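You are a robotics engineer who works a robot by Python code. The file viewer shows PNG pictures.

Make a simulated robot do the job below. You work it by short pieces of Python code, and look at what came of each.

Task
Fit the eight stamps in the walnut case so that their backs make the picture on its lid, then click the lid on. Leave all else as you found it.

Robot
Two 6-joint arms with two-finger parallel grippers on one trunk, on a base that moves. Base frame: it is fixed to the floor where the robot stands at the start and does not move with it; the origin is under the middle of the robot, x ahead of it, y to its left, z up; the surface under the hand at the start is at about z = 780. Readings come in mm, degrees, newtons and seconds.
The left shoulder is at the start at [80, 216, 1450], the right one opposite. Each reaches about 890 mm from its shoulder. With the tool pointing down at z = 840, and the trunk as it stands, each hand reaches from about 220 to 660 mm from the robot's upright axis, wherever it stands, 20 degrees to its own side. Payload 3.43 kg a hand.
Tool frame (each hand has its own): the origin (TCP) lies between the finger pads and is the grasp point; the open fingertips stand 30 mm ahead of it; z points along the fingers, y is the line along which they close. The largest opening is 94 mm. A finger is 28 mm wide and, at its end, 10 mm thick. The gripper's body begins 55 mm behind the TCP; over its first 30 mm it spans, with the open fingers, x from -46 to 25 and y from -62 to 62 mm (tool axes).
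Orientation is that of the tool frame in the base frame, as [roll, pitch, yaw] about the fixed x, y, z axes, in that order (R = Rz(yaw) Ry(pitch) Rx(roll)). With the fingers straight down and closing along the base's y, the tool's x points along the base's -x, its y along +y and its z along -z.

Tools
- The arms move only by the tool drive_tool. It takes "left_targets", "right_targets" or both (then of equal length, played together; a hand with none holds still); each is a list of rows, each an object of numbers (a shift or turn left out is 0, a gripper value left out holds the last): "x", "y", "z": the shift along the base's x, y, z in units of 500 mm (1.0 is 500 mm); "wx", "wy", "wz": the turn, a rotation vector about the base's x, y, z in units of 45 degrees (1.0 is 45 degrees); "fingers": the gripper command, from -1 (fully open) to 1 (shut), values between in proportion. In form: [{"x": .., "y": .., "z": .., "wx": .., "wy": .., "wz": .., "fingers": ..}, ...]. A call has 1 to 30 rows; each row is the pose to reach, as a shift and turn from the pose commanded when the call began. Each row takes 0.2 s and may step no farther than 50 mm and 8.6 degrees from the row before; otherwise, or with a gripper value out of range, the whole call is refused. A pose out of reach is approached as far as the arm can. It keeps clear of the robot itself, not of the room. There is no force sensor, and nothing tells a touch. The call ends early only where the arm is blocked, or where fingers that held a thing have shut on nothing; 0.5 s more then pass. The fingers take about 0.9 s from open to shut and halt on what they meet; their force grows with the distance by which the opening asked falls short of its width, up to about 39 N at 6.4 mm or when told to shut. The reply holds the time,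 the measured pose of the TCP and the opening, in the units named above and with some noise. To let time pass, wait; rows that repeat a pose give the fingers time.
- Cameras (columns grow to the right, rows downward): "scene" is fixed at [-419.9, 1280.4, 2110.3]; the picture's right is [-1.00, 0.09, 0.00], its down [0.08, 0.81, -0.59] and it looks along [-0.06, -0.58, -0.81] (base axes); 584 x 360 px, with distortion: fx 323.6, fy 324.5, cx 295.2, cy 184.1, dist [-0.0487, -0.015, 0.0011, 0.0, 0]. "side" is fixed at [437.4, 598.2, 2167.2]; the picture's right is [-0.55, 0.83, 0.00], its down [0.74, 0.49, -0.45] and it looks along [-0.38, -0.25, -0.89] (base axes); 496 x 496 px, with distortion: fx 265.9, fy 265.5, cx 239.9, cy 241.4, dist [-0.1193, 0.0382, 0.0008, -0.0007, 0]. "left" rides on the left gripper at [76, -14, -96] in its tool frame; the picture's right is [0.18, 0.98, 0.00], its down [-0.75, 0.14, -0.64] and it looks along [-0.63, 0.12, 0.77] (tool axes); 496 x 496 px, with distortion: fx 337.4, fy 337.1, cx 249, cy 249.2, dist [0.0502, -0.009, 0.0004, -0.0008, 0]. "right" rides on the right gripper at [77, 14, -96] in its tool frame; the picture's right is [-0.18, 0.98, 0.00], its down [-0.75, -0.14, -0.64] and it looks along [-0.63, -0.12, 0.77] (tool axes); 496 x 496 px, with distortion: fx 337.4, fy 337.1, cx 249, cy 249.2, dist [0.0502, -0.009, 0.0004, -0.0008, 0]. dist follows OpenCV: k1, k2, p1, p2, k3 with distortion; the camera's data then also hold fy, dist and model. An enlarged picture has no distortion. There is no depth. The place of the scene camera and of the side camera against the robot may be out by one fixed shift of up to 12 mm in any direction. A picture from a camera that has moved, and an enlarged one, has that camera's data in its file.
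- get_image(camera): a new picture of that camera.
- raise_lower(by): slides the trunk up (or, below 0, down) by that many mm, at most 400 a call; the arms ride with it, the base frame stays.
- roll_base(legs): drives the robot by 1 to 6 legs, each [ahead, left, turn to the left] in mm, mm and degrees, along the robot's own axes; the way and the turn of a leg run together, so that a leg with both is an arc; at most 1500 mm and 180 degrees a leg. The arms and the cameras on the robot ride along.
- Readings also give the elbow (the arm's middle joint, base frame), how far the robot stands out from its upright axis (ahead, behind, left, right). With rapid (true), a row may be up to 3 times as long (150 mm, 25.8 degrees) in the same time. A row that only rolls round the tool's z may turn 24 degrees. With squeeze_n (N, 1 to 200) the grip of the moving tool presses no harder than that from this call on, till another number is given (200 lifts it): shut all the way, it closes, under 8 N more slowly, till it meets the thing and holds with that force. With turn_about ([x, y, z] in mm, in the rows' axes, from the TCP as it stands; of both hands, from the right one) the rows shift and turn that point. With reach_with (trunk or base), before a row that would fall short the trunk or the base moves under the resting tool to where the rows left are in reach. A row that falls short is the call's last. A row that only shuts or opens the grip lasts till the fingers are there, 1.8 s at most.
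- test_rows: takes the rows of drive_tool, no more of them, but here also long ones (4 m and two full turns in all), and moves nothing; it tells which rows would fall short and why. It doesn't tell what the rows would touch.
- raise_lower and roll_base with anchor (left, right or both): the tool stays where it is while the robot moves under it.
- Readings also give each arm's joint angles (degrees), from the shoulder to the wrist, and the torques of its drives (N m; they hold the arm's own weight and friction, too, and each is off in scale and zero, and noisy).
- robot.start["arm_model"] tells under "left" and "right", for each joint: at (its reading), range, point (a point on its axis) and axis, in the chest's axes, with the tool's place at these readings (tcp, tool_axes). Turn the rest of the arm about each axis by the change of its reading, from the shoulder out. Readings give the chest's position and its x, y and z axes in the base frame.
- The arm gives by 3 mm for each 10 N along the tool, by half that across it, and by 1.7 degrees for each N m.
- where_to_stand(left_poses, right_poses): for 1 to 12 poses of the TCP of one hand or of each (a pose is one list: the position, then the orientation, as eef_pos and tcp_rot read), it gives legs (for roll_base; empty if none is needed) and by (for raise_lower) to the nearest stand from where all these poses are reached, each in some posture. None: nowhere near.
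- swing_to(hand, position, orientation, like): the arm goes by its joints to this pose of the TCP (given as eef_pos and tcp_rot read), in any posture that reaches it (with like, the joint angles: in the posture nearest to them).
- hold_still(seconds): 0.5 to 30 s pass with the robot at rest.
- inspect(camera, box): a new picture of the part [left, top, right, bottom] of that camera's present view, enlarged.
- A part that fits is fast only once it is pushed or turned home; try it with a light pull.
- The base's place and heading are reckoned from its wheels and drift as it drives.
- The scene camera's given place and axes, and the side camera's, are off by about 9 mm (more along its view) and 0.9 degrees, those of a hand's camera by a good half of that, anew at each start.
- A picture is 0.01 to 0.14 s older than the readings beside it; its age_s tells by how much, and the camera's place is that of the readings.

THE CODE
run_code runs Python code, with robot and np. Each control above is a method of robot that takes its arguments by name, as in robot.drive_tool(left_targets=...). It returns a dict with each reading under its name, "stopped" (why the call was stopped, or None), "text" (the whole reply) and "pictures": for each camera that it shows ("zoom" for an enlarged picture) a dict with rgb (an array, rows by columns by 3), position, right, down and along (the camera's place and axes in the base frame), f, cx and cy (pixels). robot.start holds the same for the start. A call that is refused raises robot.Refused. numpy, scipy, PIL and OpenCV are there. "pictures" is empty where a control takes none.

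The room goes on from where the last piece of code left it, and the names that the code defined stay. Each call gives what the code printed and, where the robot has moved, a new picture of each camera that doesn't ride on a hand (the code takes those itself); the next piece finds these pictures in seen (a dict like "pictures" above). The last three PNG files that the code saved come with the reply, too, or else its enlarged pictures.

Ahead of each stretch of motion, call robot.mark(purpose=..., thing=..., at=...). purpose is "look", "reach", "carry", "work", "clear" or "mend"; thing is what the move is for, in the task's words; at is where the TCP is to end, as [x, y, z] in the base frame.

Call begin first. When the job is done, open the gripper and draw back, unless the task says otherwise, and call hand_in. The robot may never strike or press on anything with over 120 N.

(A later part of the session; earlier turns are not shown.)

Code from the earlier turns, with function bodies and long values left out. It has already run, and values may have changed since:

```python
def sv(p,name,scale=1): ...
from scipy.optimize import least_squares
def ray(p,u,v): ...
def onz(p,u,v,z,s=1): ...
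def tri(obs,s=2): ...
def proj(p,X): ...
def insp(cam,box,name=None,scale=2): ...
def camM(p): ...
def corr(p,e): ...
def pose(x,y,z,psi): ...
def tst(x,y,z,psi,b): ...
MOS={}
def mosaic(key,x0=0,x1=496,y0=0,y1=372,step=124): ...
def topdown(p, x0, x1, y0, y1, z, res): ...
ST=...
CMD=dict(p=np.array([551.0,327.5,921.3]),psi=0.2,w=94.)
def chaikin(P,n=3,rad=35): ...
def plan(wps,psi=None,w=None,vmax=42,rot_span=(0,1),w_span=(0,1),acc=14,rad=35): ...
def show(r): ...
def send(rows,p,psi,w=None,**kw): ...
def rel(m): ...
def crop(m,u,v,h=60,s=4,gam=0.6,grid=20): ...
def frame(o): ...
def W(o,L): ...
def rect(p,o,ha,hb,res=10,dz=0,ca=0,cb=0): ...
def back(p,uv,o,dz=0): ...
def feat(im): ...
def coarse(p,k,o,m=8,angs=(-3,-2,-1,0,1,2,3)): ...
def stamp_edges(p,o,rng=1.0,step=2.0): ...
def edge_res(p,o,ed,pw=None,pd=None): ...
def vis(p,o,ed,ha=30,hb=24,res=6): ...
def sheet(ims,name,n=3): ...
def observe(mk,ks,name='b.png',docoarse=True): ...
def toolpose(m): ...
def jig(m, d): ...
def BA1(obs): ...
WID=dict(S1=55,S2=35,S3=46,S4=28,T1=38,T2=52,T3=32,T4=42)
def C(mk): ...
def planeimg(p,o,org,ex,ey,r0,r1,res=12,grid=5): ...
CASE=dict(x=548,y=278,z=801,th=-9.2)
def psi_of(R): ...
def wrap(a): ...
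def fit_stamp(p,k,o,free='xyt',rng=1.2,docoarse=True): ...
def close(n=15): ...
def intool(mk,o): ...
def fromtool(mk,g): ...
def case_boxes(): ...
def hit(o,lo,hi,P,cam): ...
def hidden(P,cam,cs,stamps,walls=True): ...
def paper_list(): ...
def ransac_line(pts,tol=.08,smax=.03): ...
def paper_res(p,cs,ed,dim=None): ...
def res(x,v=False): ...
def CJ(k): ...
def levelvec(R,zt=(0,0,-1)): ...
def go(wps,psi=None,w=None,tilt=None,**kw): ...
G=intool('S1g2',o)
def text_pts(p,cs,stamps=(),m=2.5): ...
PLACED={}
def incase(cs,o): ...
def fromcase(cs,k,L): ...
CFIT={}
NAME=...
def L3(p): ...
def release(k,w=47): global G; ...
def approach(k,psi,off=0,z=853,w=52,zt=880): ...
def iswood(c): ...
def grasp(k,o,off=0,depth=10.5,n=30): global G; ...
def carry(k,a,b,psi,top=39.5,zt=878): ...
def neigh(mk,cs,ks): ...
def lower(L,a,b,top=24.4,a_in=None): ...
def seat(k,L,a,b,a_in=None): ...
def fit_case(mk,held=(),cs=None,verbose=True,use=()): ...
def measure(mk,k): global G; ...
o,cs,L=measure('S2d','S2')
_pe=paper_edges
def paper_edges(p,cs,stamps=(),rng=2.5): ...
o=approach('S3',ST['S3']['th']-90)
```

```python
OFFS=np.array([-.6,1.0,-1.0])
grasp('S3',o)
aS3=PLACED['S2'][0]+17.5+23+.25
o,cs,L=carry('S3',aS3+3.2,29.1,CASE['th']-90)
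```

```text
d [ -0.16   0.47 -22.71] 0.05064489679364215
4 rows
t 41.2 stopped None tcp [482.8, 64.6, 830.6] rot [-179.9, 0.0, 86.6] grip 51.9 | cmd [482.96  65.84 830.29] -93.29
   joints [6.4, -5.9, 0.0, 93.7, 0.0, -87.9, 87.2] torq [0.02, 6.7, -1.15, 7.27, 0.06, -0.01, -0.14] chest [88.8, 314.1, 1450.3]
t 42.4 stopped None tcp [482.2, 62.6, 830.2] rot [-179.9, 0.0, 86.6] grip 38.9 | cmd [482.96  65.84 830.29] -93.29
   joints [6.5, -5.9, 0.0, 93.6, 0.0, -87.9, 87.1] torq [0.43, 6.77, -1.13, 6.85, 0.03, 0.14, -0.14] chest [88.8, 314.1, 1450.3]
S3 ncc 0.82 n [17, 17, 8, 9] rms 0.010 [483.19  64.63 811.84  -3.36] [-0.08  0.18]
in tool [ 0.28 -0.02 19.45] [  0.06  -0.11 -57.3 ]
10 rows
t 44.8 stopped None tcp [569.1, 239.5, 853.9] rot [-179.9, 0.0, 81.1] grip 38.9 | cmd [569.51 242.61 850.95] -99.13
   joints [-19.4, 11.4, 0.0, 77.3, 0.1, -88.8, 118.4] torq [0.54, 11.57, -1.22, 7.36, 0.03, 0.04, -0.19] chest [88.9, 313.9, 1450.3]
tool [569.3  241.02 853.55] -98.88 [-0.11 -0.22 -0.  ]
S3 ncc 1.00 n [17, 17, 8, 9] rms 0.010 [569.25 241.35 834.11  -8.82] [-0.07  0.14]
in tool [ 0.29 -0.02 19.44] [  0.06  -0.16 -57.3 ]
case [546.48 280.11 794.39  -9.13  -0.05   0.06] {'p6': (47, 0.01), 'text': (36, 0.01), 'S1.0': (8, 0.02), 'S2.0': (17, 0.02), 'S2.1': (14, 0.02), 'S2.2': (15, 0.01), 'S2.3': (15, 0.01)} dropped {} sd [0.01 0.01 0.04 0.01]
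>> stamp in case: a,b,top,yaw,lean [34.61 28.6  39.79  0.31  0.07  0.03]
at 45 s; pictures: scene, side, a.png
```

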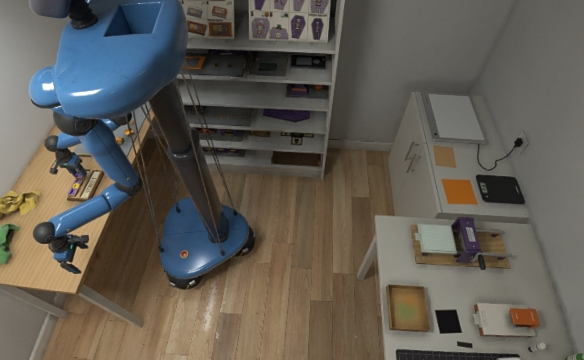

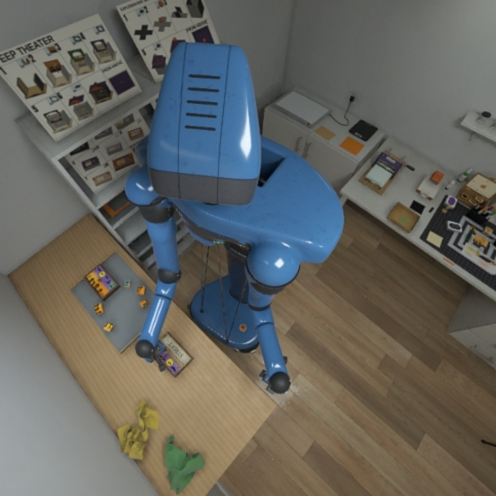

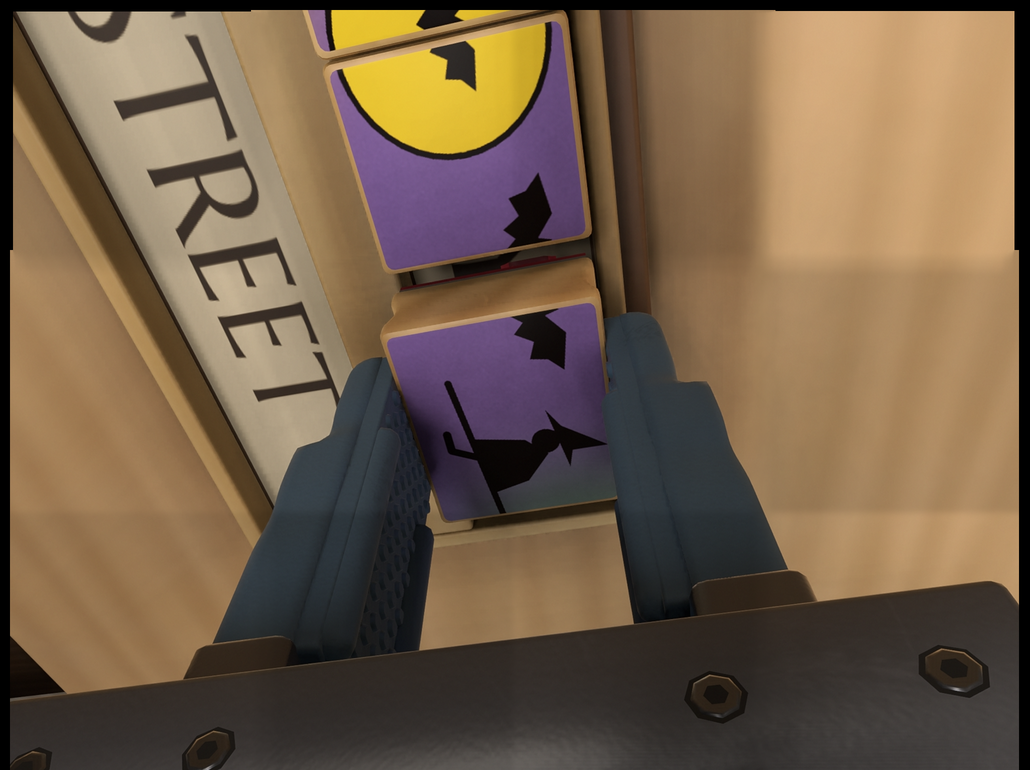

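```python
seat('S3',L,30.0,29.1,31.8)
o=approach('S4',ST['S4']['th']-90,off=2)
```

```text
t 46.3 stopped None tcp [569.0, 244.5, 841.6] rot [179.6, 0.0, 80.5] grip 39.0 | cmd [570.74 247.08 835.56] -99.44
   joints [-20.0, 12.1, 0.0, 74.4, -0.3, -86.2, 119.6] torq [-0.25, 7.72, -1.21, 3.66, 0.67, 0.74, -0.23] chest [87.1, 313.2, 1450.2]
tool [571.88 245.55 842.85] -99.39 [0.12 0.45 0.  ]
S3 ncc 1.00 n [17, 17, 8, 8] rms 0.009 [571.95 245.76 823.68  -9.47] [1.41 0.02]
in tool [ 0.24 -0.13 19.17] [  0.07  -0.94 -57.29]
case [547.22 280.25 793.02  -9.05  -0.04  -0.02] {'p0': (15, 0.01), 'p6': (42, 0.01), 'text': (36, 0.02), 'S1.0': (16, 0.04), 'S1.3': (4, 0.02), 'S2.0': (17, 0.05), 'S2.1': (15, 0.05), 'S2.2': (15, 0.04), 'S2.3': (15, 0.05)} dropped {} sd [0.01 0.01 0.03 0.01]
>> stamp in case: a,b,top,yaw,lean [30.18 29.82 30.66 -0.42  0.03 -1.45]
Traceback (most recent call last):
  File "code32", line 2, in <module>
    seat('S3',L,30.0,29.1,31.8)
    ~~~~^^^^^^^^^^^^^^^^^^^^^^^
  File "code28", line 11, in seat
    assert L[2]<25.6 and abs(L[4])<1.5 and abs(L[5])<1.5 and abs(L[0]-a)<.9, 'not seated'
           ^^^^^^^^^^^^^^^^^^^^^^^^^^^^^^^^^^^^^^^^^^^^^^^^^^^^^^^^^^^^^^^^
AssertionError: not seated
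at 46 s; pictures: scene, side, c.png
```

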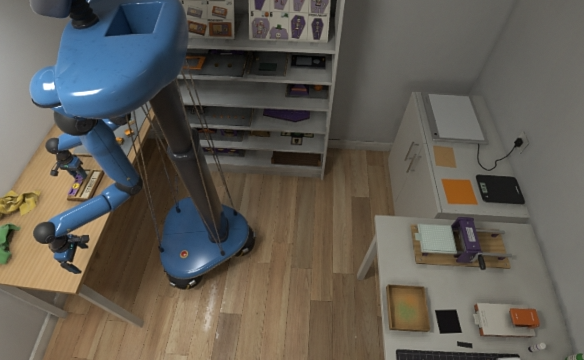

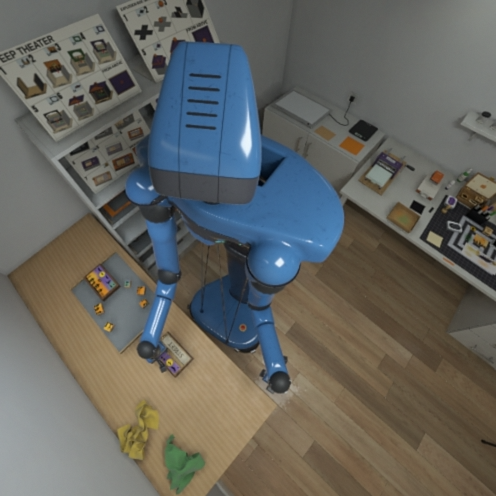

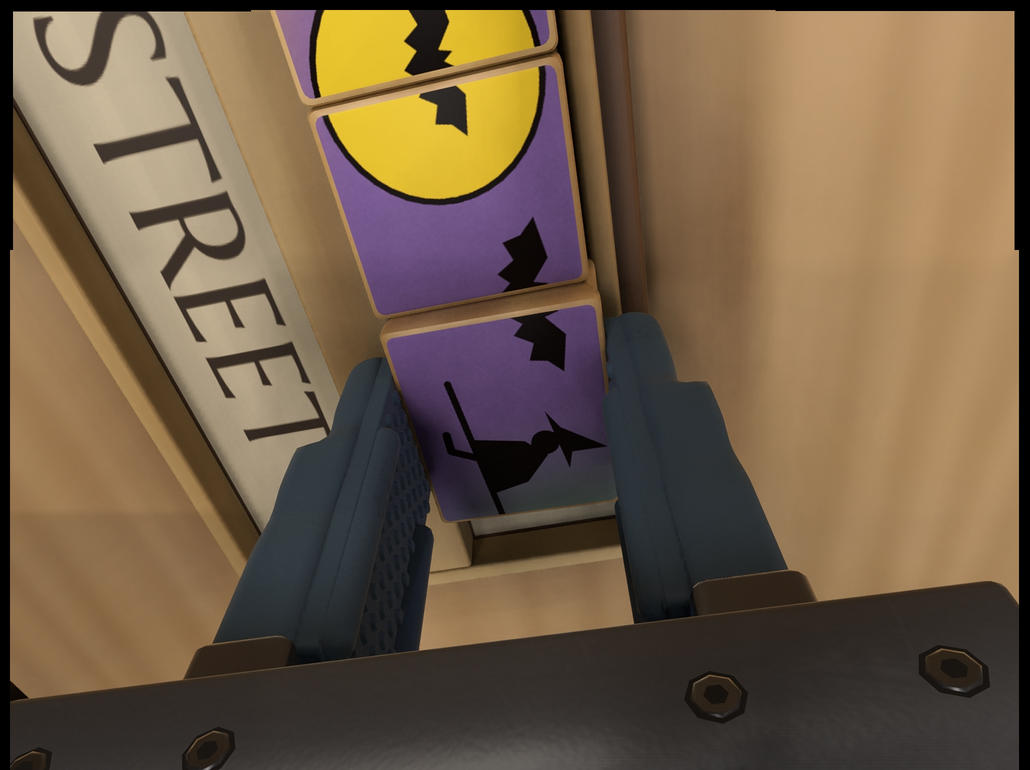

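```python
def small(ds,dpsi=0):
    Rc,_=frame(CASE); ds=[Rc@np.array(d,float) for d in ds]
    rows=[dict(x=float(d[0]/500),y=float(d[1]/500),z=float(d[2]/500),wz=float(dpsi/45)) for d in ds]
    return send(rows,CMD['p']+ds[-1],CMD['psi']+dpsi)
robot.mark(purpose='mend',thing=NAME['S3'],at=L3(CMD['p']))
small([[0,0,4],[0.1,-.2,7],[0.2,-.4,7.5]])
m=mosaic('S3m'); sv(m,'a.png',0.5); o,cs,L=measure('S3m','S3')
```

```text
t 47.1 stopped None tcp [570.4, 244.8, 843.1] rot [-179.7, 0.0, 80.6] grip 39.0 | cmd [570.31 246.95 843.06] -99.44
   joints [-19.9, 12.0, 0.0, 74.8, 0.1, -87.0, 119.4] torq [0.41, 12.66, -1.32, 6.95, 0.23, 0.1, -0.15] chest [90.5, 313.1, 1450.7]
tool [570.16 244.98 844.35] -99.31 [-0.04 -0.21 -0.  ]
S3 ncc 1.00 n [17, 17, 8, 8] rms 0.008 [570.01 245.24 825.22  -9.4 ] [0.86 0.06]
in tool [ 0.23 -0.12 19.14] [  0.06  -1.08 -57.29]
case [545.68 279.78 794.21  -9.39  -0.05  -0.09] {'p0': (15, 0.05), 'S1.3': (4, 0.01), 'S2.0': (17, 0.03), 'S2.1': (15, 0.03), 'S2.2': (15, 0.02), 'S2.3': (15, 0.01)} dropped {'S1.0': 0.27, 'text': 0.38, 'p6': 0.35} sd [0.03 0.03 0.05 0.04]
>> stamp in case: a,b,top,yaw,lean [30.16 29.61 30.99 -0.    0.15 -0.91]
at 47 s; pictures: scene, side, a.png
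```

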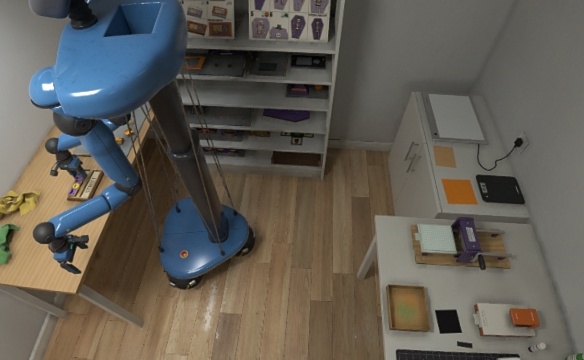

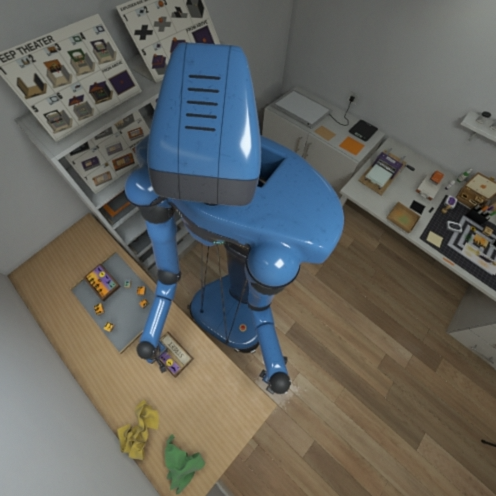

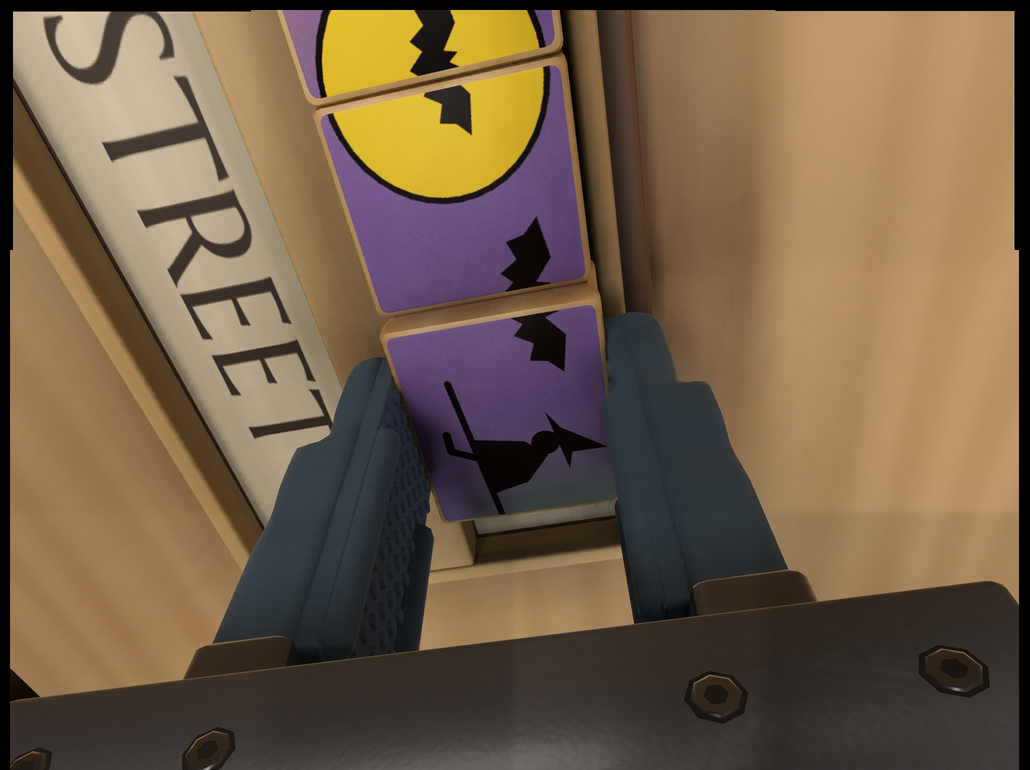

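```python
def neigh(mk,cs,ks,upd=True):
    for k in ks:
        q,ed=fit_stamp(C(mk),k,fromcase(cs,k,PLACED[k]),'xyt',docoarse=False); Ln=incase(cs,q)[:4]; print('   ',k,'in case',Ln,'was',PLACED[k])
        n=[(ed[:,0]==s).sum() for s in range(4)]
        if upd and n[0]+n[1]>=8 and n[2]+n[3]>=8 and np.sqrt(np.mean(edge_res(C(mk),q,ed)**2))<.05: PLACED[k]=Ln
cs=fit_case('S3m',[o]); L=incase(cs,o); print(L); neigh('S3m',cs,['S1','S2'])
db=29.1-(L[1]-np.radians(L[5])*19); dz=24.5-L[2]; print(db,dz)
robot.mark(purpose='carry',thing=NAME['S3'],at=L3(CMD['p']+[0,0,dz]))
small([[0,db,0],[0,db,-1.5],[0,db,-3.5],[0,db,dz]])
m=mosaic('S3d'); sv(m,'a.png',0.5)
def measure(mk,k,use=()):
    global G
    R,t=toolpose(MOS[mk]); print('tool',t,round(psi_of(R),2),levelvec(R))
    o,ed=fit_stamp(C(mk),k,dict(ST[k],**fromtool(mk,G)),'xytzr',docoarse=False); G=intool(mk,o); print('in tool',G[1],G[0][2]*57.3)
    cs=fit_case(mk,[o],use=use or USE); L=incase(cs,o); print('>> stamp in case: a,b,top,yaw,lean',L); return o,cs,L
USE=[]
o,cs,L=measure('S3d','S3')
```

```text
case [545.82 279.39 794.12  -9.09  -0.07   0.02] {'p0': (15, 0.01), 'p6': (43, 0.01), 'text': (36, 0.01)} dropped {} sd [0.03 0.02 0.05 0.02]
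[29.89 29.24 31.13 -0.31  0.04 -0.93]
S1 ncc 1.00 n [16, 0, 0, 4] rms 0.012 [583.02 330.2  818.64  -9.15] [-0.07  0.02]
    S1 in case [-56.06  28.68  24.53  -0.06] was [-56.06  28.69  24.53   0.  ]
S2 ncc 1.00 n [17, 15, 15, 15] rms 0.015 [575.91 285.47 818.65  -9.39] [-0.07  0.02]
    S2 in case [-10.77  28.73  24.55  -0.31] was [-10.53  28.88  24.55   0.08]
-0.444720490192946 -6.632149024853732
t 48.3 stopped None tcp [571.5, 245.3, 838.5] rot [-179.7, 0.0, 80.6] grip 39.0 | cmd [569.87 247.02 836.43] -99.44
   joints [-20.0, 12.2, 0.0, 73.7, 0.1, -86.0, 119.5] torq [-0.01, 12.75, -1.24, 6.91, 0.2, 0.29, -0.13] chest [90.2, 312.9, 1450.9]
tool [570.59 245.78 839.02] -99.22 [-0.   -0.26 -0.  ]
S3 ncc 1.00 n [17, 17, 8, 9] rms 0.013 [570.43 246.04 819.9   -9.3 ] [0.81 0.04]
in tool [ 0.24 -0.12 19.12] [  0.08  -1.07 -57.29]
case [546.84 279.96 793.52  -9.03  -0.09   0.01] {'p0': (15, 0.01), 'p6': (41, 0.01), 'text': (36, 0.01)} dropped {} sd [0.03 0.02 0.04 0.02]
>> stamp in case: a,b,top,yaw,lean [29.79 28.57 26.43 -0.27  0.03 -0.91]
at 48 s; pictures: scene, side, a.png
```

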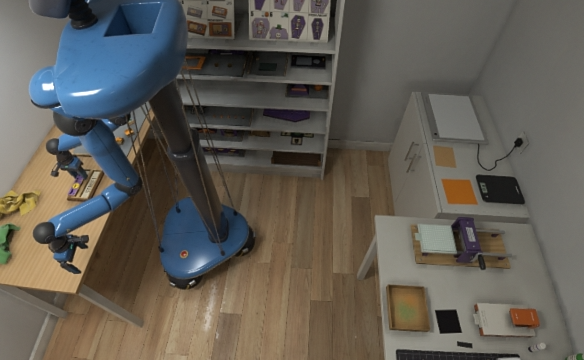

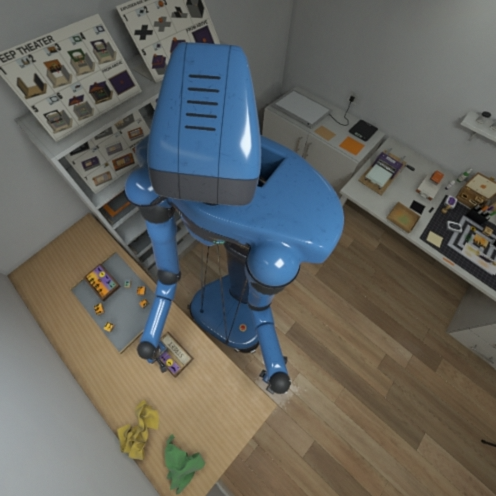

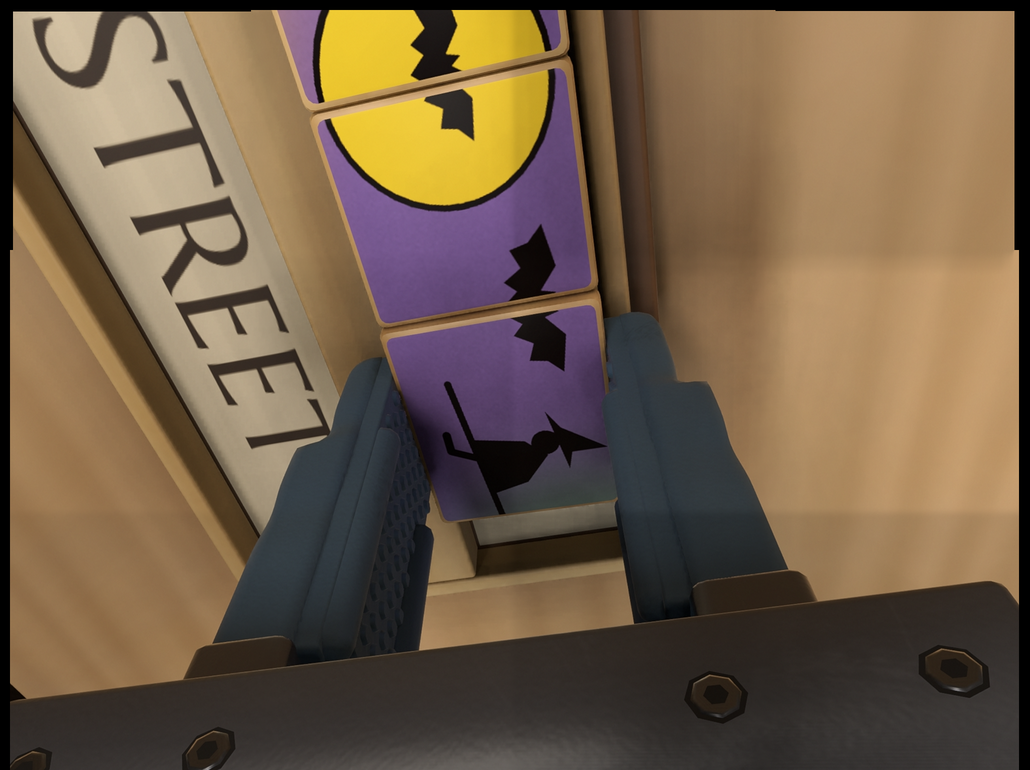

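```python
small([[0,0,-2.0]])
release('S3'); neigh('S3r',CFIT['S3r'],['S1','S2'])
assert PLACED['S3'][2]<25
o=approach('S4',ST['S4']['th']-90,off=2)
```

```text
t 48.7 stopped None tcp [570.3, 245.5, 837.1] rot [-179.6, 0.0, 80.6] grip 39.0 | cmd [569.87 247.02 834.43] -99.44
   joints [-19.9, 12.3, 0.0, 73.2, 0.1, -85.8, 119.4] torq [0.39, 11.93, -1.23, 6.65, 0.26, 0.42, -0.16] chest [90.3, 313.8, 1450.4]
t 49.9 stopped None tcp [569.6, 246.5, 836.3] rot [-179.7, 0.0, 80.6] grip 47.0 | cmd [569.87 247.02 834.43] -99.44
   joints [-20.0, 12.3, 0.0, 73.1, 0.1, -85.5, 119.5] torq [-0.05, 11.52, -1.2, 7.31, 0.17, -0.04, -0.1] chest [90.6, 313.9, 1450.3]
tool [570.06 246.46 835.62] -99.41 [-0.05 -0.2  -0.  ]
S3 ncc 1.00 n [17, 17, 20, 20] rms 0.007 [570.22 246.58 817.39  -9.39] [-0.    0.08]
in tool [ 0.14  0.2  18.23] [  0.06  -0.2  -57.3 ]
case [546.26 280.75 792.72  -9.2   -0.06   0.02] {'p0': (15, 0.01), 'p6': (37, 0.01), 'text': (34, 0.01)} dropped {} sd [0.04 0.02 0.05 0.02]
>> stamp in case: a,b,top,yaw,lean [29.89 29.09 24.7  -0.19  0.06 -0.05]
S1 ncc 1.00 n [16, 0, 0, 5] rms 0.011 [583.6  331.46 817.25  -9.26] [-0.06  0.02]
    S1 in case [-56.04  28.73  24.53  -0.06] was [-56.06  28.69  24.53   0.  ]
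S2 ncc 1.00 n [17, 15, 15, 15] rms 0.018 [576.38 286.82 817.25  -9.22] [-0.06  0.02]
    S2 in case [-10.82  28.74  24.55  -0.02] was [-10.77  28.73  24.55  -0.31]
15 rows
t 53.3 stopped None tcp [403.6, -151.0, 852.7] rot [-179.9, -0.2, 126.3] grip 52.0 | cmd [ 405.3  -149.74  853.  ] -53.82
   joints [47.0, -1.9, 0.0, 93.5, 0.0, -91.9, 6.8] torq [0.41, 7.81, -1.26, 7.15, -0.03, 0.11, -0.15] chest [90.4, 314.0, 1450.3]
tool [ 404.7 -151.1  854.1] -53.55198277265891 [-0.26 -0.32 -0.  ]
S4 ncc 0.86 n [17, 17, 11, 11] rms 0.008 [ 404.18 -147.75  811.64   36.24] [-0.16  0.49]
in tool [ 2.71  1.65 42.48]
at 53 s; pictures: scene, side, b.png, a.png
```

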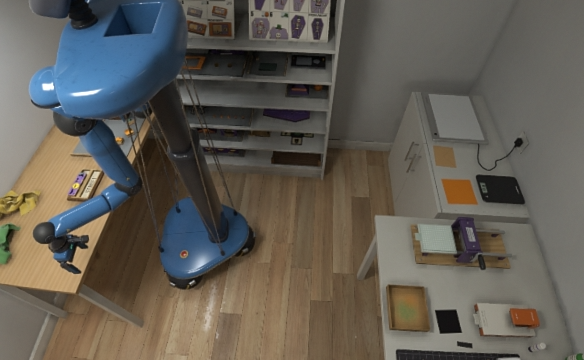

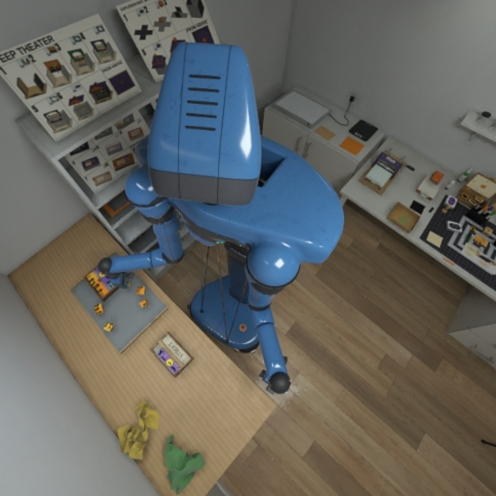

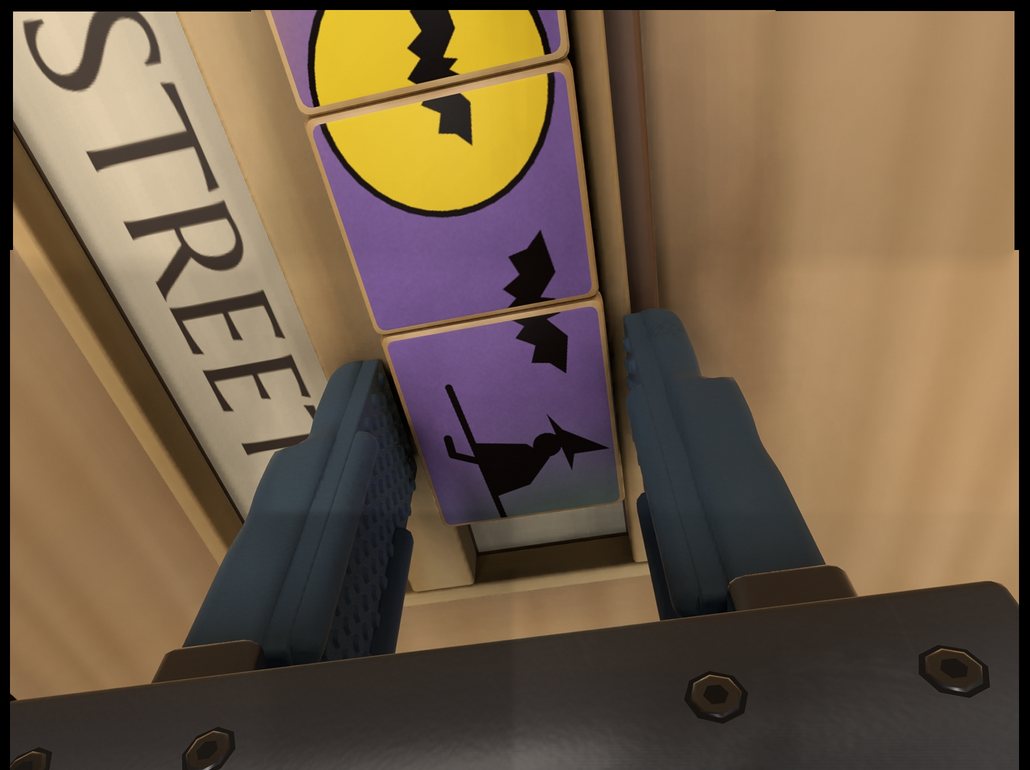

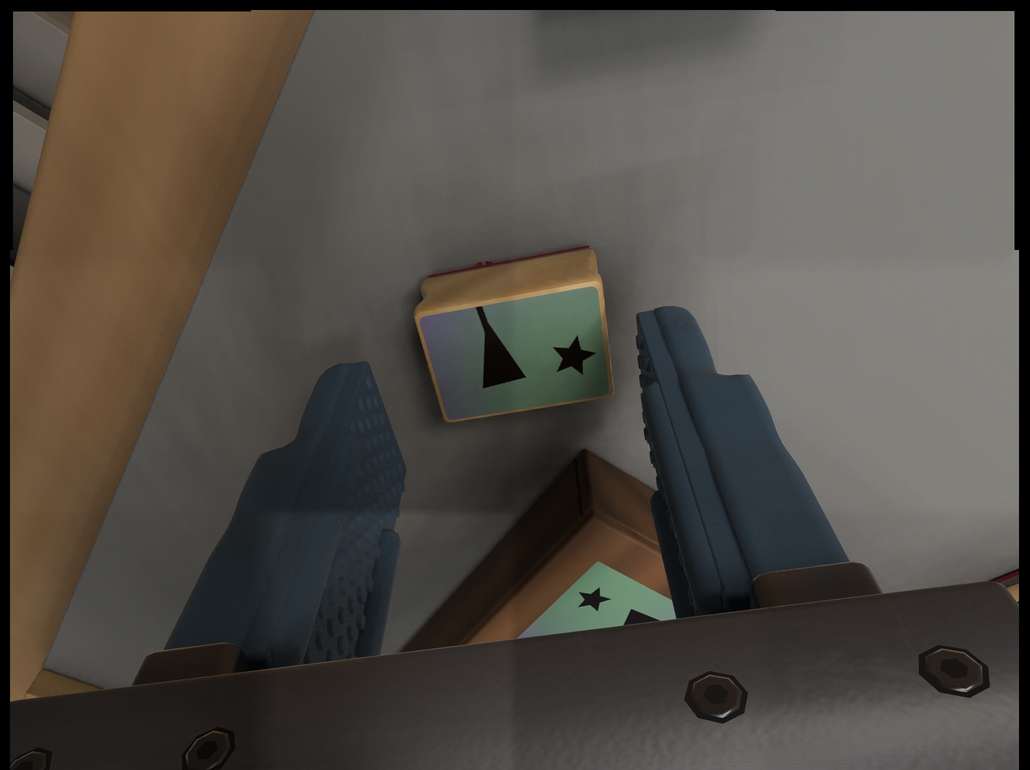

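```python
OFFS=np.array([-.4,1.5,-1.2])
grasp('S4',o,off=2)
o,cs,L=carry('S4',68.45,29.15,CASE['th']-90.15,top=52,zt=882)
neigh('S4p',cs,['S3'])
```

```text
d [  0.8    1.64 -22.98] -0.2079882700629696
4 rows
t 54.3 stopped None tcp [405.8, -150.1, 830.8] rot [-179.9, -0.2, 126.3] grip 52.0 | cmd [ 406.1  -148.1   830.02] -54.03
   joints [46.7, -1.3, 0.0, 88.7, 0.0, -87.6, 7.1] torq [0.28, 7.35, -1.18, 7.36, 0.06, 0.04, -0.14] chest [90.6, 313.7, 1450.3]
t 55.4 stopped None tcp [405.9, -149.9, 830.5] rot [-179.9, -0.3, 125.8] grip 38.8 | cmd [ 406.1  -148.1   830.02] -54.03
   joints [46.7, -1.3, 0.0, 88.6, 0.0, -87.6, 7.7] torq [0.23, 8.37, -1.36, 7.25, 0.08, 0.04, -0.14] chest [90.5, 313.8, 1450.3]
S4 ncc 0.69 n [17, 17, 0, 11] rms 0.006 [ 404.16 -148.29  811.84   36.15] [-0.08 -0.01]
in tool [ 2.85 -0.2  18.89] [ -0.39  -0.01 -57.3 ]
14 rows
t 58.6 stopped None tcp [562.8, 206.2, 864.1] rot [-180.0, -0.1, 80.8] grip 38.8 | cmd [563.95 205.95 862.69] -99.28
   joints [-15.0, 8.2, 0.0, 83.3, 0.0, -91.6, 114.3] torq [0.55, 10.76, -1.2, 7.64, 0.13, 0.02, -0.19] chest [90.5, 313.6, 1450.3]
tool [563.04 205.05 863.64] -99.13 [-0.13 -0.   -0.  ]
S4 ncc 1.00 n [17, 17, 4, 0] rms 0.006 [563.49 207.89 844.82  -8.82] [-0.04 -0.18]
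in tool [ 2.83  0.01 18.83] [ -0.3    0.01 -57.3 ]
case [546.15 280.31 793.36  -9.08  -0.01   0.02] {'p1': (11, 0.01), 'p6': (34, 0.01), 'text': (22, 0.02)} dropped {} sd [0.05 0.02 0.09 0.03]
>> stamp in case: a,b,top,yaw,lean [68.76 28.53 51.5   0.26 -0.2   0.02]
S3 ncc 1.00 n [17, 8, 20, 20] rms 0.007 [570.21 246.1  818.04  -9.28] [-0.01  0.02]
    S3 in case [29.98 29.14 24.7  -0.21] was [29.89 29.09 24.7  -0.19]
at 59 s; pictures: scene, side, a.png
```

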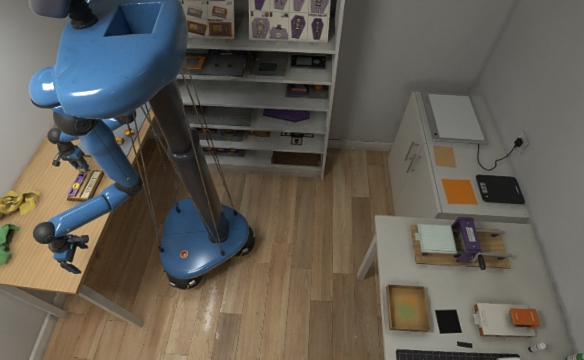

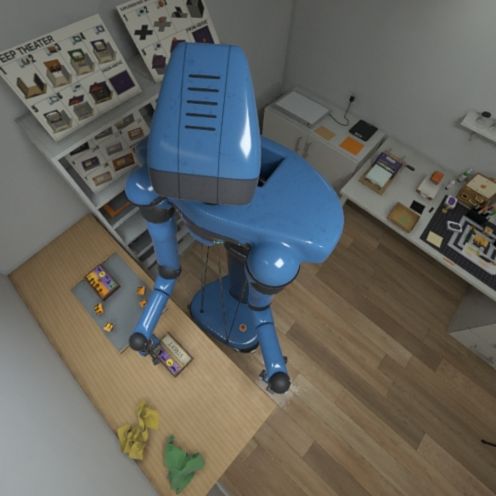

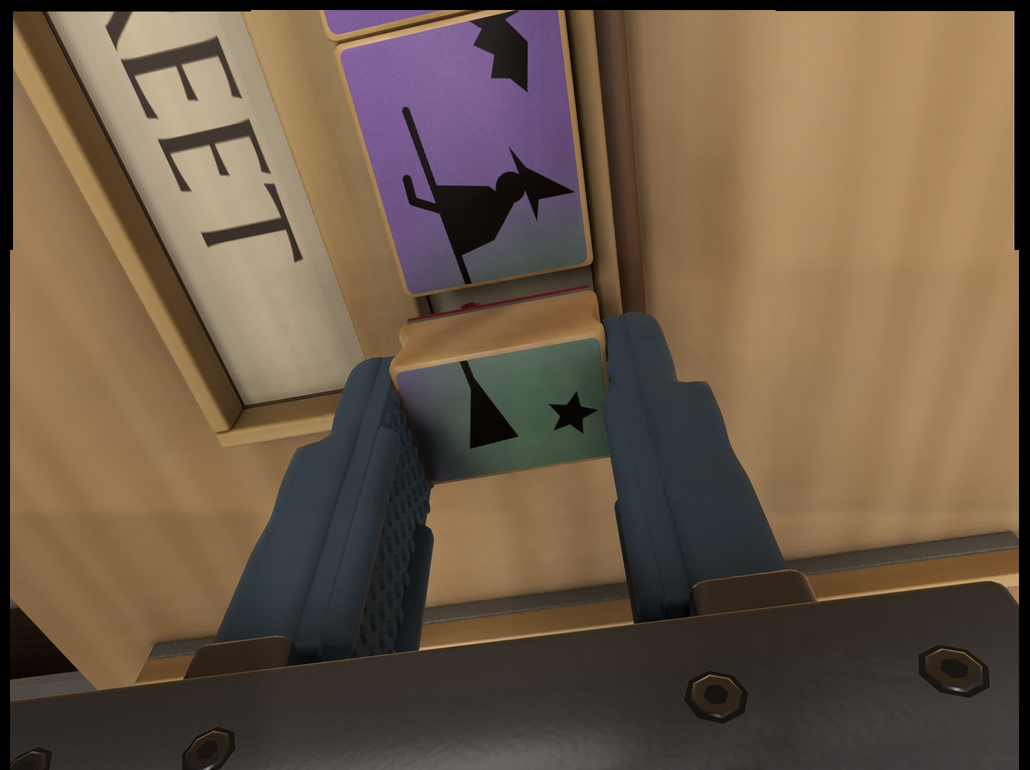

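```python
def foot(L): return L[0]-np.radians(L[4])*19, L[1]-np.radians(L[5])*19
def to_rim(k,L,a,b,top=32.8):
    fa,fb=foot(L); dz=top-L[2]; n=max(2,int(np.ceil(-dz/5)))
    small([[a-fa,b-fb,dz*(i+1)/n if i else dz*.5/n] for i in range(n)],-L[3])
    m=mosaic(k+'q'); sv(m,'a.png',0.5); return measure(k+'q',k)
def seat(k,L,a,b,slide=0):
    fa,fb=foot(L); da,db=a-fa,b-fb; dz=24.3-L[2]
    ds=[[da,db,-.7],[da,db,29.5-L[2]],[da,db,26.3-L[2]]]
    if slide: ds+=[[da+slide*.5,db,25.8-L[2]],[da+slide,db,25.3-L[2]]]
    small(ds+[[da+slide,db,dz]],-L[3] if abs(L[3])>.35 else 0)
    m=mosaic(k+'d'); sv(m,'c.png',0.5); o,cs,L=measure(k+'d',k)
    assert L[2]<25.9 and abs(L[4])<1.5 and abs(L[5])<1.5, 'not seated'
    release(k)
o,cs,L=to_rim('S4',L,68.4,29.1)
assert abs(L[0]-68.4)<.9 and abs(L[1]-29.1)<.9 and L[2]<34.5
seat('S4',L,68.2,29.1)
```

```text
t 59.7 stopped None tcp [562.3, 204.9, 843.5] rot [-179.8, 0.1, 80.3] grip 38.8 | cmd [564.59 206.28 844.  ] -99.54
   joints [-14.8, 8.7, 0.0, 79.4, 0.0, -88.2, 114.7] torq [-0.25, 10.8, -1.26, 7.57, 0.05, 0.16, -0.1] chest [90.6, 313.9, 1450.3]
tool [564.55 204.23 845.71] -99.59 [ 0.02 -0.18  0.  ]
S4 ncc 1.00 n [17, 17, 5, 0] rms 0.006 [564.96 207.06 826.97  -9.33] [-0.26 -0.28]
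in tool [ 2.88 -0.01 18.74] [ -0.24   0.08 -57.3 ]
case [546.95 279.92 794.03  -9.11  -0.03   0.  ] {'p1': (12, 0.02), 'p6': (31, 0.01), 'text': (24, 0.02)} dropped {} sd [0.04 0.02 0.08 0.02]
>> stamp in case: a,b,top,yaw,lean [69.08 29.3  32.96 -0.22 -0.28  0.23]
t 60.8 stopped None tcp [564.2, 205.3, 836.0] rot [-179.9, 0.0, 80.4] grip 38.8 | cmd [564.62 207.27 835.34] -99.54
   joints [-15.0, 9.1, 0.0, 77.4, 0.0, -86.5, 114.8] torq [0.18, 11.46, -1.24, 7.15, 0.08, 0.15, -0.15] chest [90.6, 313.9, 1450.3]
tool [564.08 206.61 837.54] -99.62 [-0.02 -0.14 -0.  ]
S4 ncc 1.00 n [17, 17, 4, 0] rms 0.007 [564.52 209.45 818.79  -9.31] [-0.15 -0.25]
in tool [ 2.87  0.   18.75] [ -0.25   0.01 -57.3 ]
case [545.98 280.73 794.29  -9.14  -0.02   0.01] {'p1': (8, 0.01), 'p6': (28, 0.01), 'text': (24, 0.02)} dropped {} sd [0.04 0.02 0.08 0.03]
>> stamp in case: a,b,top,yaw,lean [67.43 29.62 24.51 -0.18 -0.26  0.13]
t 61.5 stopped None tcp [564.5, 205.4, 835.8] rot [-179.9, 0.0, 80.4] grip 46.8 | cmd [564.62 207.27 835.34] -99.54
   joints [-15.0, 9.2, 0.0, 77.3, 0.0, -86.5, 114.8] torq [0.17, 11.18, -1.11, 7.08, 0.08, 0.04, -0.14] chest [90.5, 313.9, 1450.3]
tool [564.42 206.71 837.32] -99.61 [-0.03 -0.12 -0.  ]
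S4 ncc 1.00 n [17, 17, 11, 10] rms 0.007 [564.74 209.65 818.72  -9.35] [-0.19  0.29]
in tool [ 2.95 -0.14 18.6 ] [  0.28   0.06 -57.3 ]
case [546.05 280.71 794.28  -9.13  -0.02   0.01] {'p1': (6, 0.01), 'p6': (28, 0.01), 'text': (22, 0.02)} dropped {} sd [0.05 0.02 0.09 0.03]
>> stamp in case: a,b,top,yaw,lean [67.19 29.73 24.47 -0.22  0.28  0.17]
at 62 s; pictures: scene, side, a.png, c.png, b.png
```

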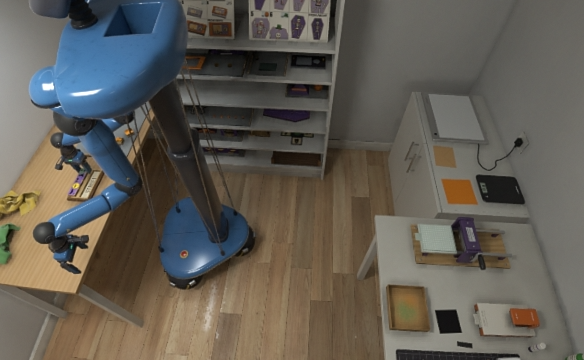

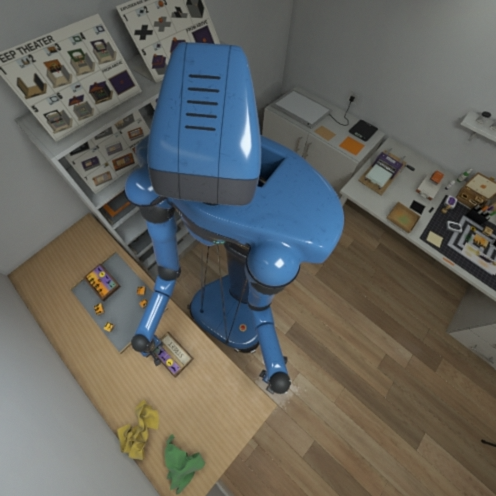

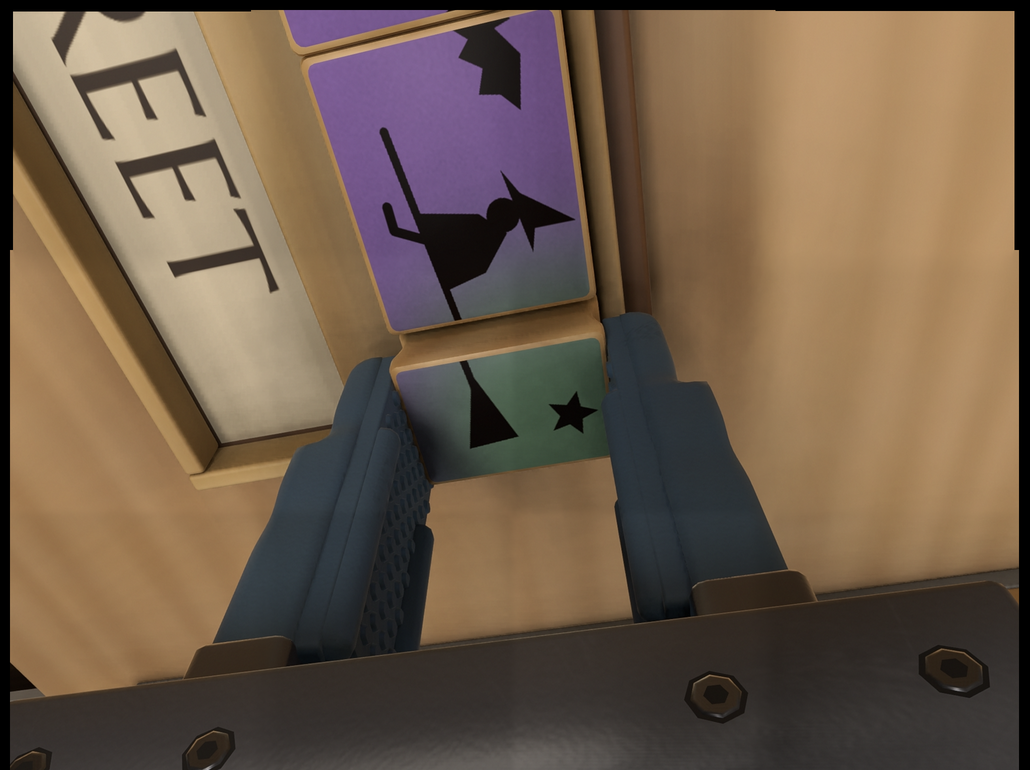

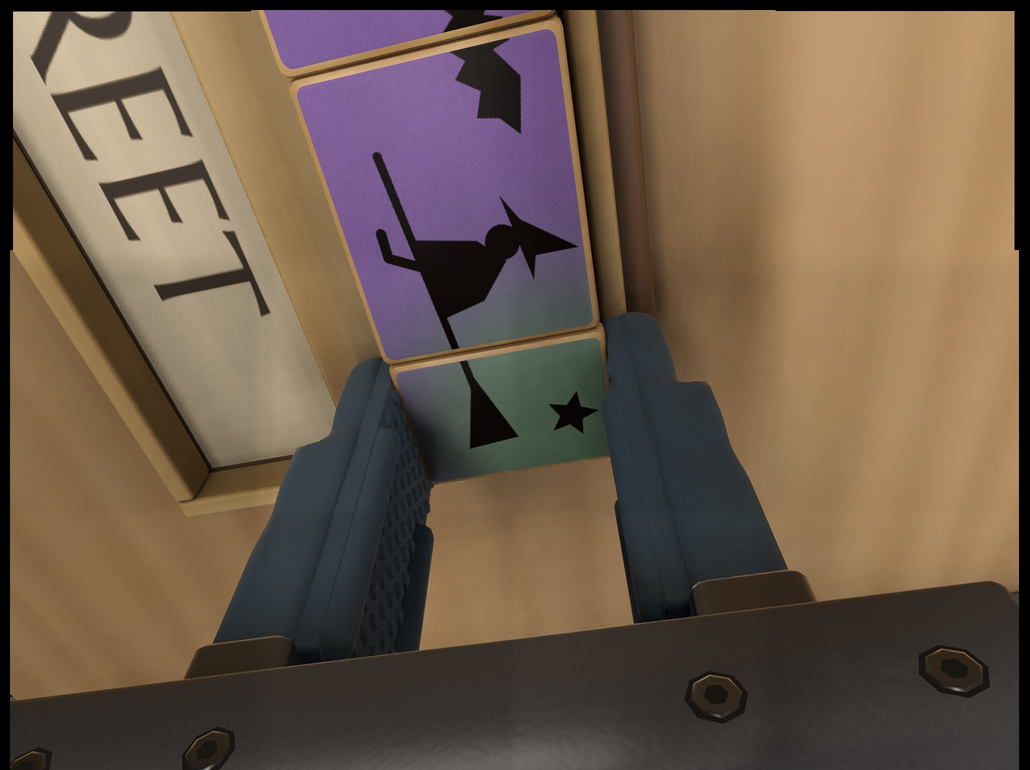

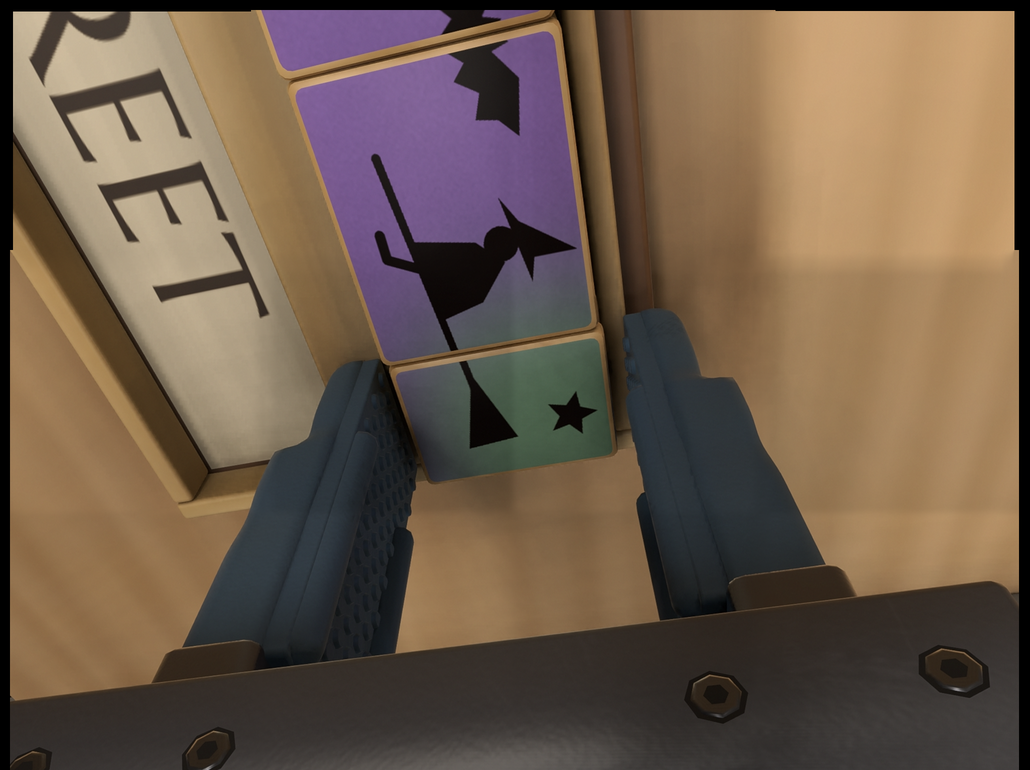

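```python
def fit_width(mk,k,o):
    p=C(mk); v,q=coarse(p,k,o,angs=(-3,-2,-1,0,1,2,3)); o=q if v>.6 else o
    for rng in (1.8,.8):
        ed=stamp_edges(p,o,rng); f=lambda x:dict(o,x=x[0],y=x[1],z=x[2],th=x[3],pw=x[4],w=x[4]+2)
        x0=np.r_[o['x'],o['y'],o['z'],o['th'],o['pw']]
        s=least_squares(lambda x:np.r_[edge_res(p,f(x),ed)/.05,(x-x0)/2],x0,loss='soft_l1'); o=f(s.x)
    print(k,'width',round(o['w'],2),'z',round(o['z'],2),np.bincount(ed[:,0].astype(int)),'rms %.3f'%np.sqrt(np.mean(edge_res(p,o,ed)**2)))
    return o
def approach(k,psi,off=0,z=853,w=52,zt=878):
    s=ST[k]; c=W(s,[off,0])[0]+[0,1,0]; p=CMD['p']
    robot.mark(purpose='reach',thing=NAME[k],at=L3([c[0],c[1],832]))
    go([[p[0],p[1],zt],[c[0],c[1],zt],[c[0],c[1],z]],psi=psi,w=w,rot_span=(.08,.97),w_span=(.2,.3),rad=22)
    mk=k+'h'; m=mosaic(mk); sv(m,'a.png',0.5); R,t=toolpose(m); print('tool',t,psi_of(R),levelvec(R))
    o=fit_width(mk,k,s); WID[k]=round(o['w'],1); ST[k].update(w=WID[k],pw=WID[k]-2); g=intool(mk,o); print('in tool',g[1]); return o
o=approach('T1',ST['T1']['th']-90)
```

```text
11 rows
t 64.2 stopped None tcp [629.6, -67.6, 855.5] rot [-179.8, 0.1, 103.1] grip 51.9 | cmd [631.7 -66.6 853. ] -76.8
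   joints [20.0, 23.6, 0.0, 59.8, 0.0, -83.5, 57.0] torq [0.3, 15.12, -1.18, 7.3, 0.07, -0.03, -0.15] chest [90.4, 314.1, 1450.3]
tool [631.37 -67.05 855.36] -76.88813375931726 [-0.18 -0.04 -0.  ]
T1 width 37.9 z 812.1 [15 17 16 16] rms 0.015
in tool [ 0.74  0.91 43.26]
at 64 s; pictures: scene, side, a.png
```

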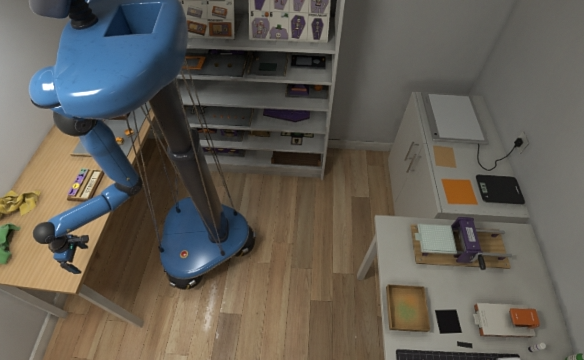

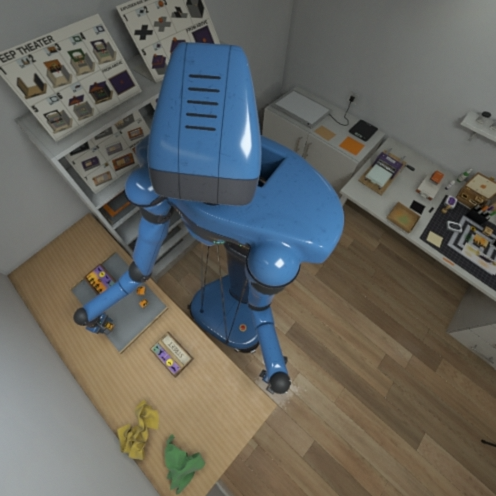

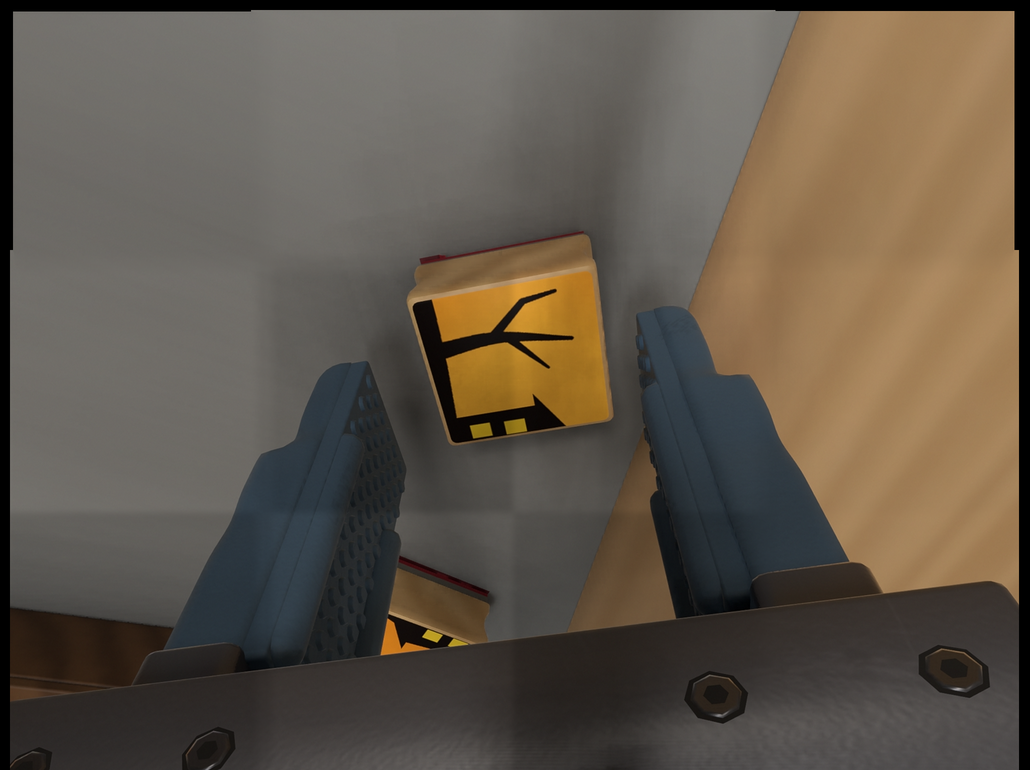

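```python
WID['T1']=38; ST['T1'].update(w=38,pw=36); o.update(w=38,pw=36)
OFFS=np.array([0,1.5,-.8]); USE=['S1','S2','S3','S4']
grasp('T1',o)
o,cs,L=carry('T1',-62.6,-29.15,CASE['th']-90.2,top=38.5,zt=880)
```

```text
d [  0.69   1.06 -23.76] -0.01816294640570959
4 rows
t 65.2 stopped None tcp [633.1, -66.4, 830.8] rot [-179.8, 0.1, 103.1] grip 51.9 | cmd [632.39 -65.54 829.24] -76.82
   joints [19.8, 25.3, 0.0, 52.8, 0.0, -78.1, 57.3] torq [0.19, 15.15, -1.11, 7.12, 0.06, 0.05, -0.17] chest [90.6, 313.8, 1450.3]
t 66.2 stopped None tcp [632.6, -66.0, 831.3] rot [-179.8, 0.1, 103.1] grip 39.1 | cmd [632.39 -65.54 829.24] -76.82
   joints [19.8, 25.2, 0.0, 52.9, -0.1, -78.1, 57.3] torq [0.05, 15.64, -1.05, 6.6, 0.06, 0.11, -0.12] chest [90.4, 313.9, 1450.3]
T1 ncc 0.85 n [14, 17, 5, 14] rms 0.013 [632.04 -66.03 812.11  12.95] [-0.15  0.15]
in tool [-0.41  0.   19.37] [  0.11  -0.01 -57.3 ]
15 rows
t 69.6 stopped None tcp [527.8, 347.0, 850.3] rot [-180.0, 0.1, 80.7] grip 39.1 | cmd [527.92 347.83 850.07] -99.33
   joints [-34.6, 13.2, 0.0, 74.4, 0.1, -87.7, 134.1] torq [0.45, 12.58, -1.35, 7.45, 0.1, -0.02, -0.17] chest [90.6, 313.7, 1450.3]
tool [526.79 346.73 850.35] -99.31 [-0.07 -0.07 -0.  ]
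T1 ncc 1.00 n [15, 17, 6, 8] rms 0.015 [526.69 346.34 830.95  -9.33] [-0.05  0.14]
in tool [-0.42 -0.01 19.4 ] [  0.08  -0.04 -57.3 ]
case [546.36 278.85 792.7   -9.2   -0.09   0.07] {'p6': (21, 0.01), 'text': (22, 0.01), 'S1.0': (12, 0.04), 'S1.2': (25, 0.01), 'S1.3': (11, 0.01), 'S2.0': (5, 0.04), 'S2.1': (10, 0.04), 'S2.2': (15, 0.01)} dropped {'S1.1': 0.11, 'S3.1': 0.16} sd [0.01 0.02 0.02 0.01]
>> stamp in case: a,b,top,yaw,lean [-63.52 -30.27  38.12  -0.13   0.07  -0.04]
at 70 s; pictures: scene, side, a.png
```

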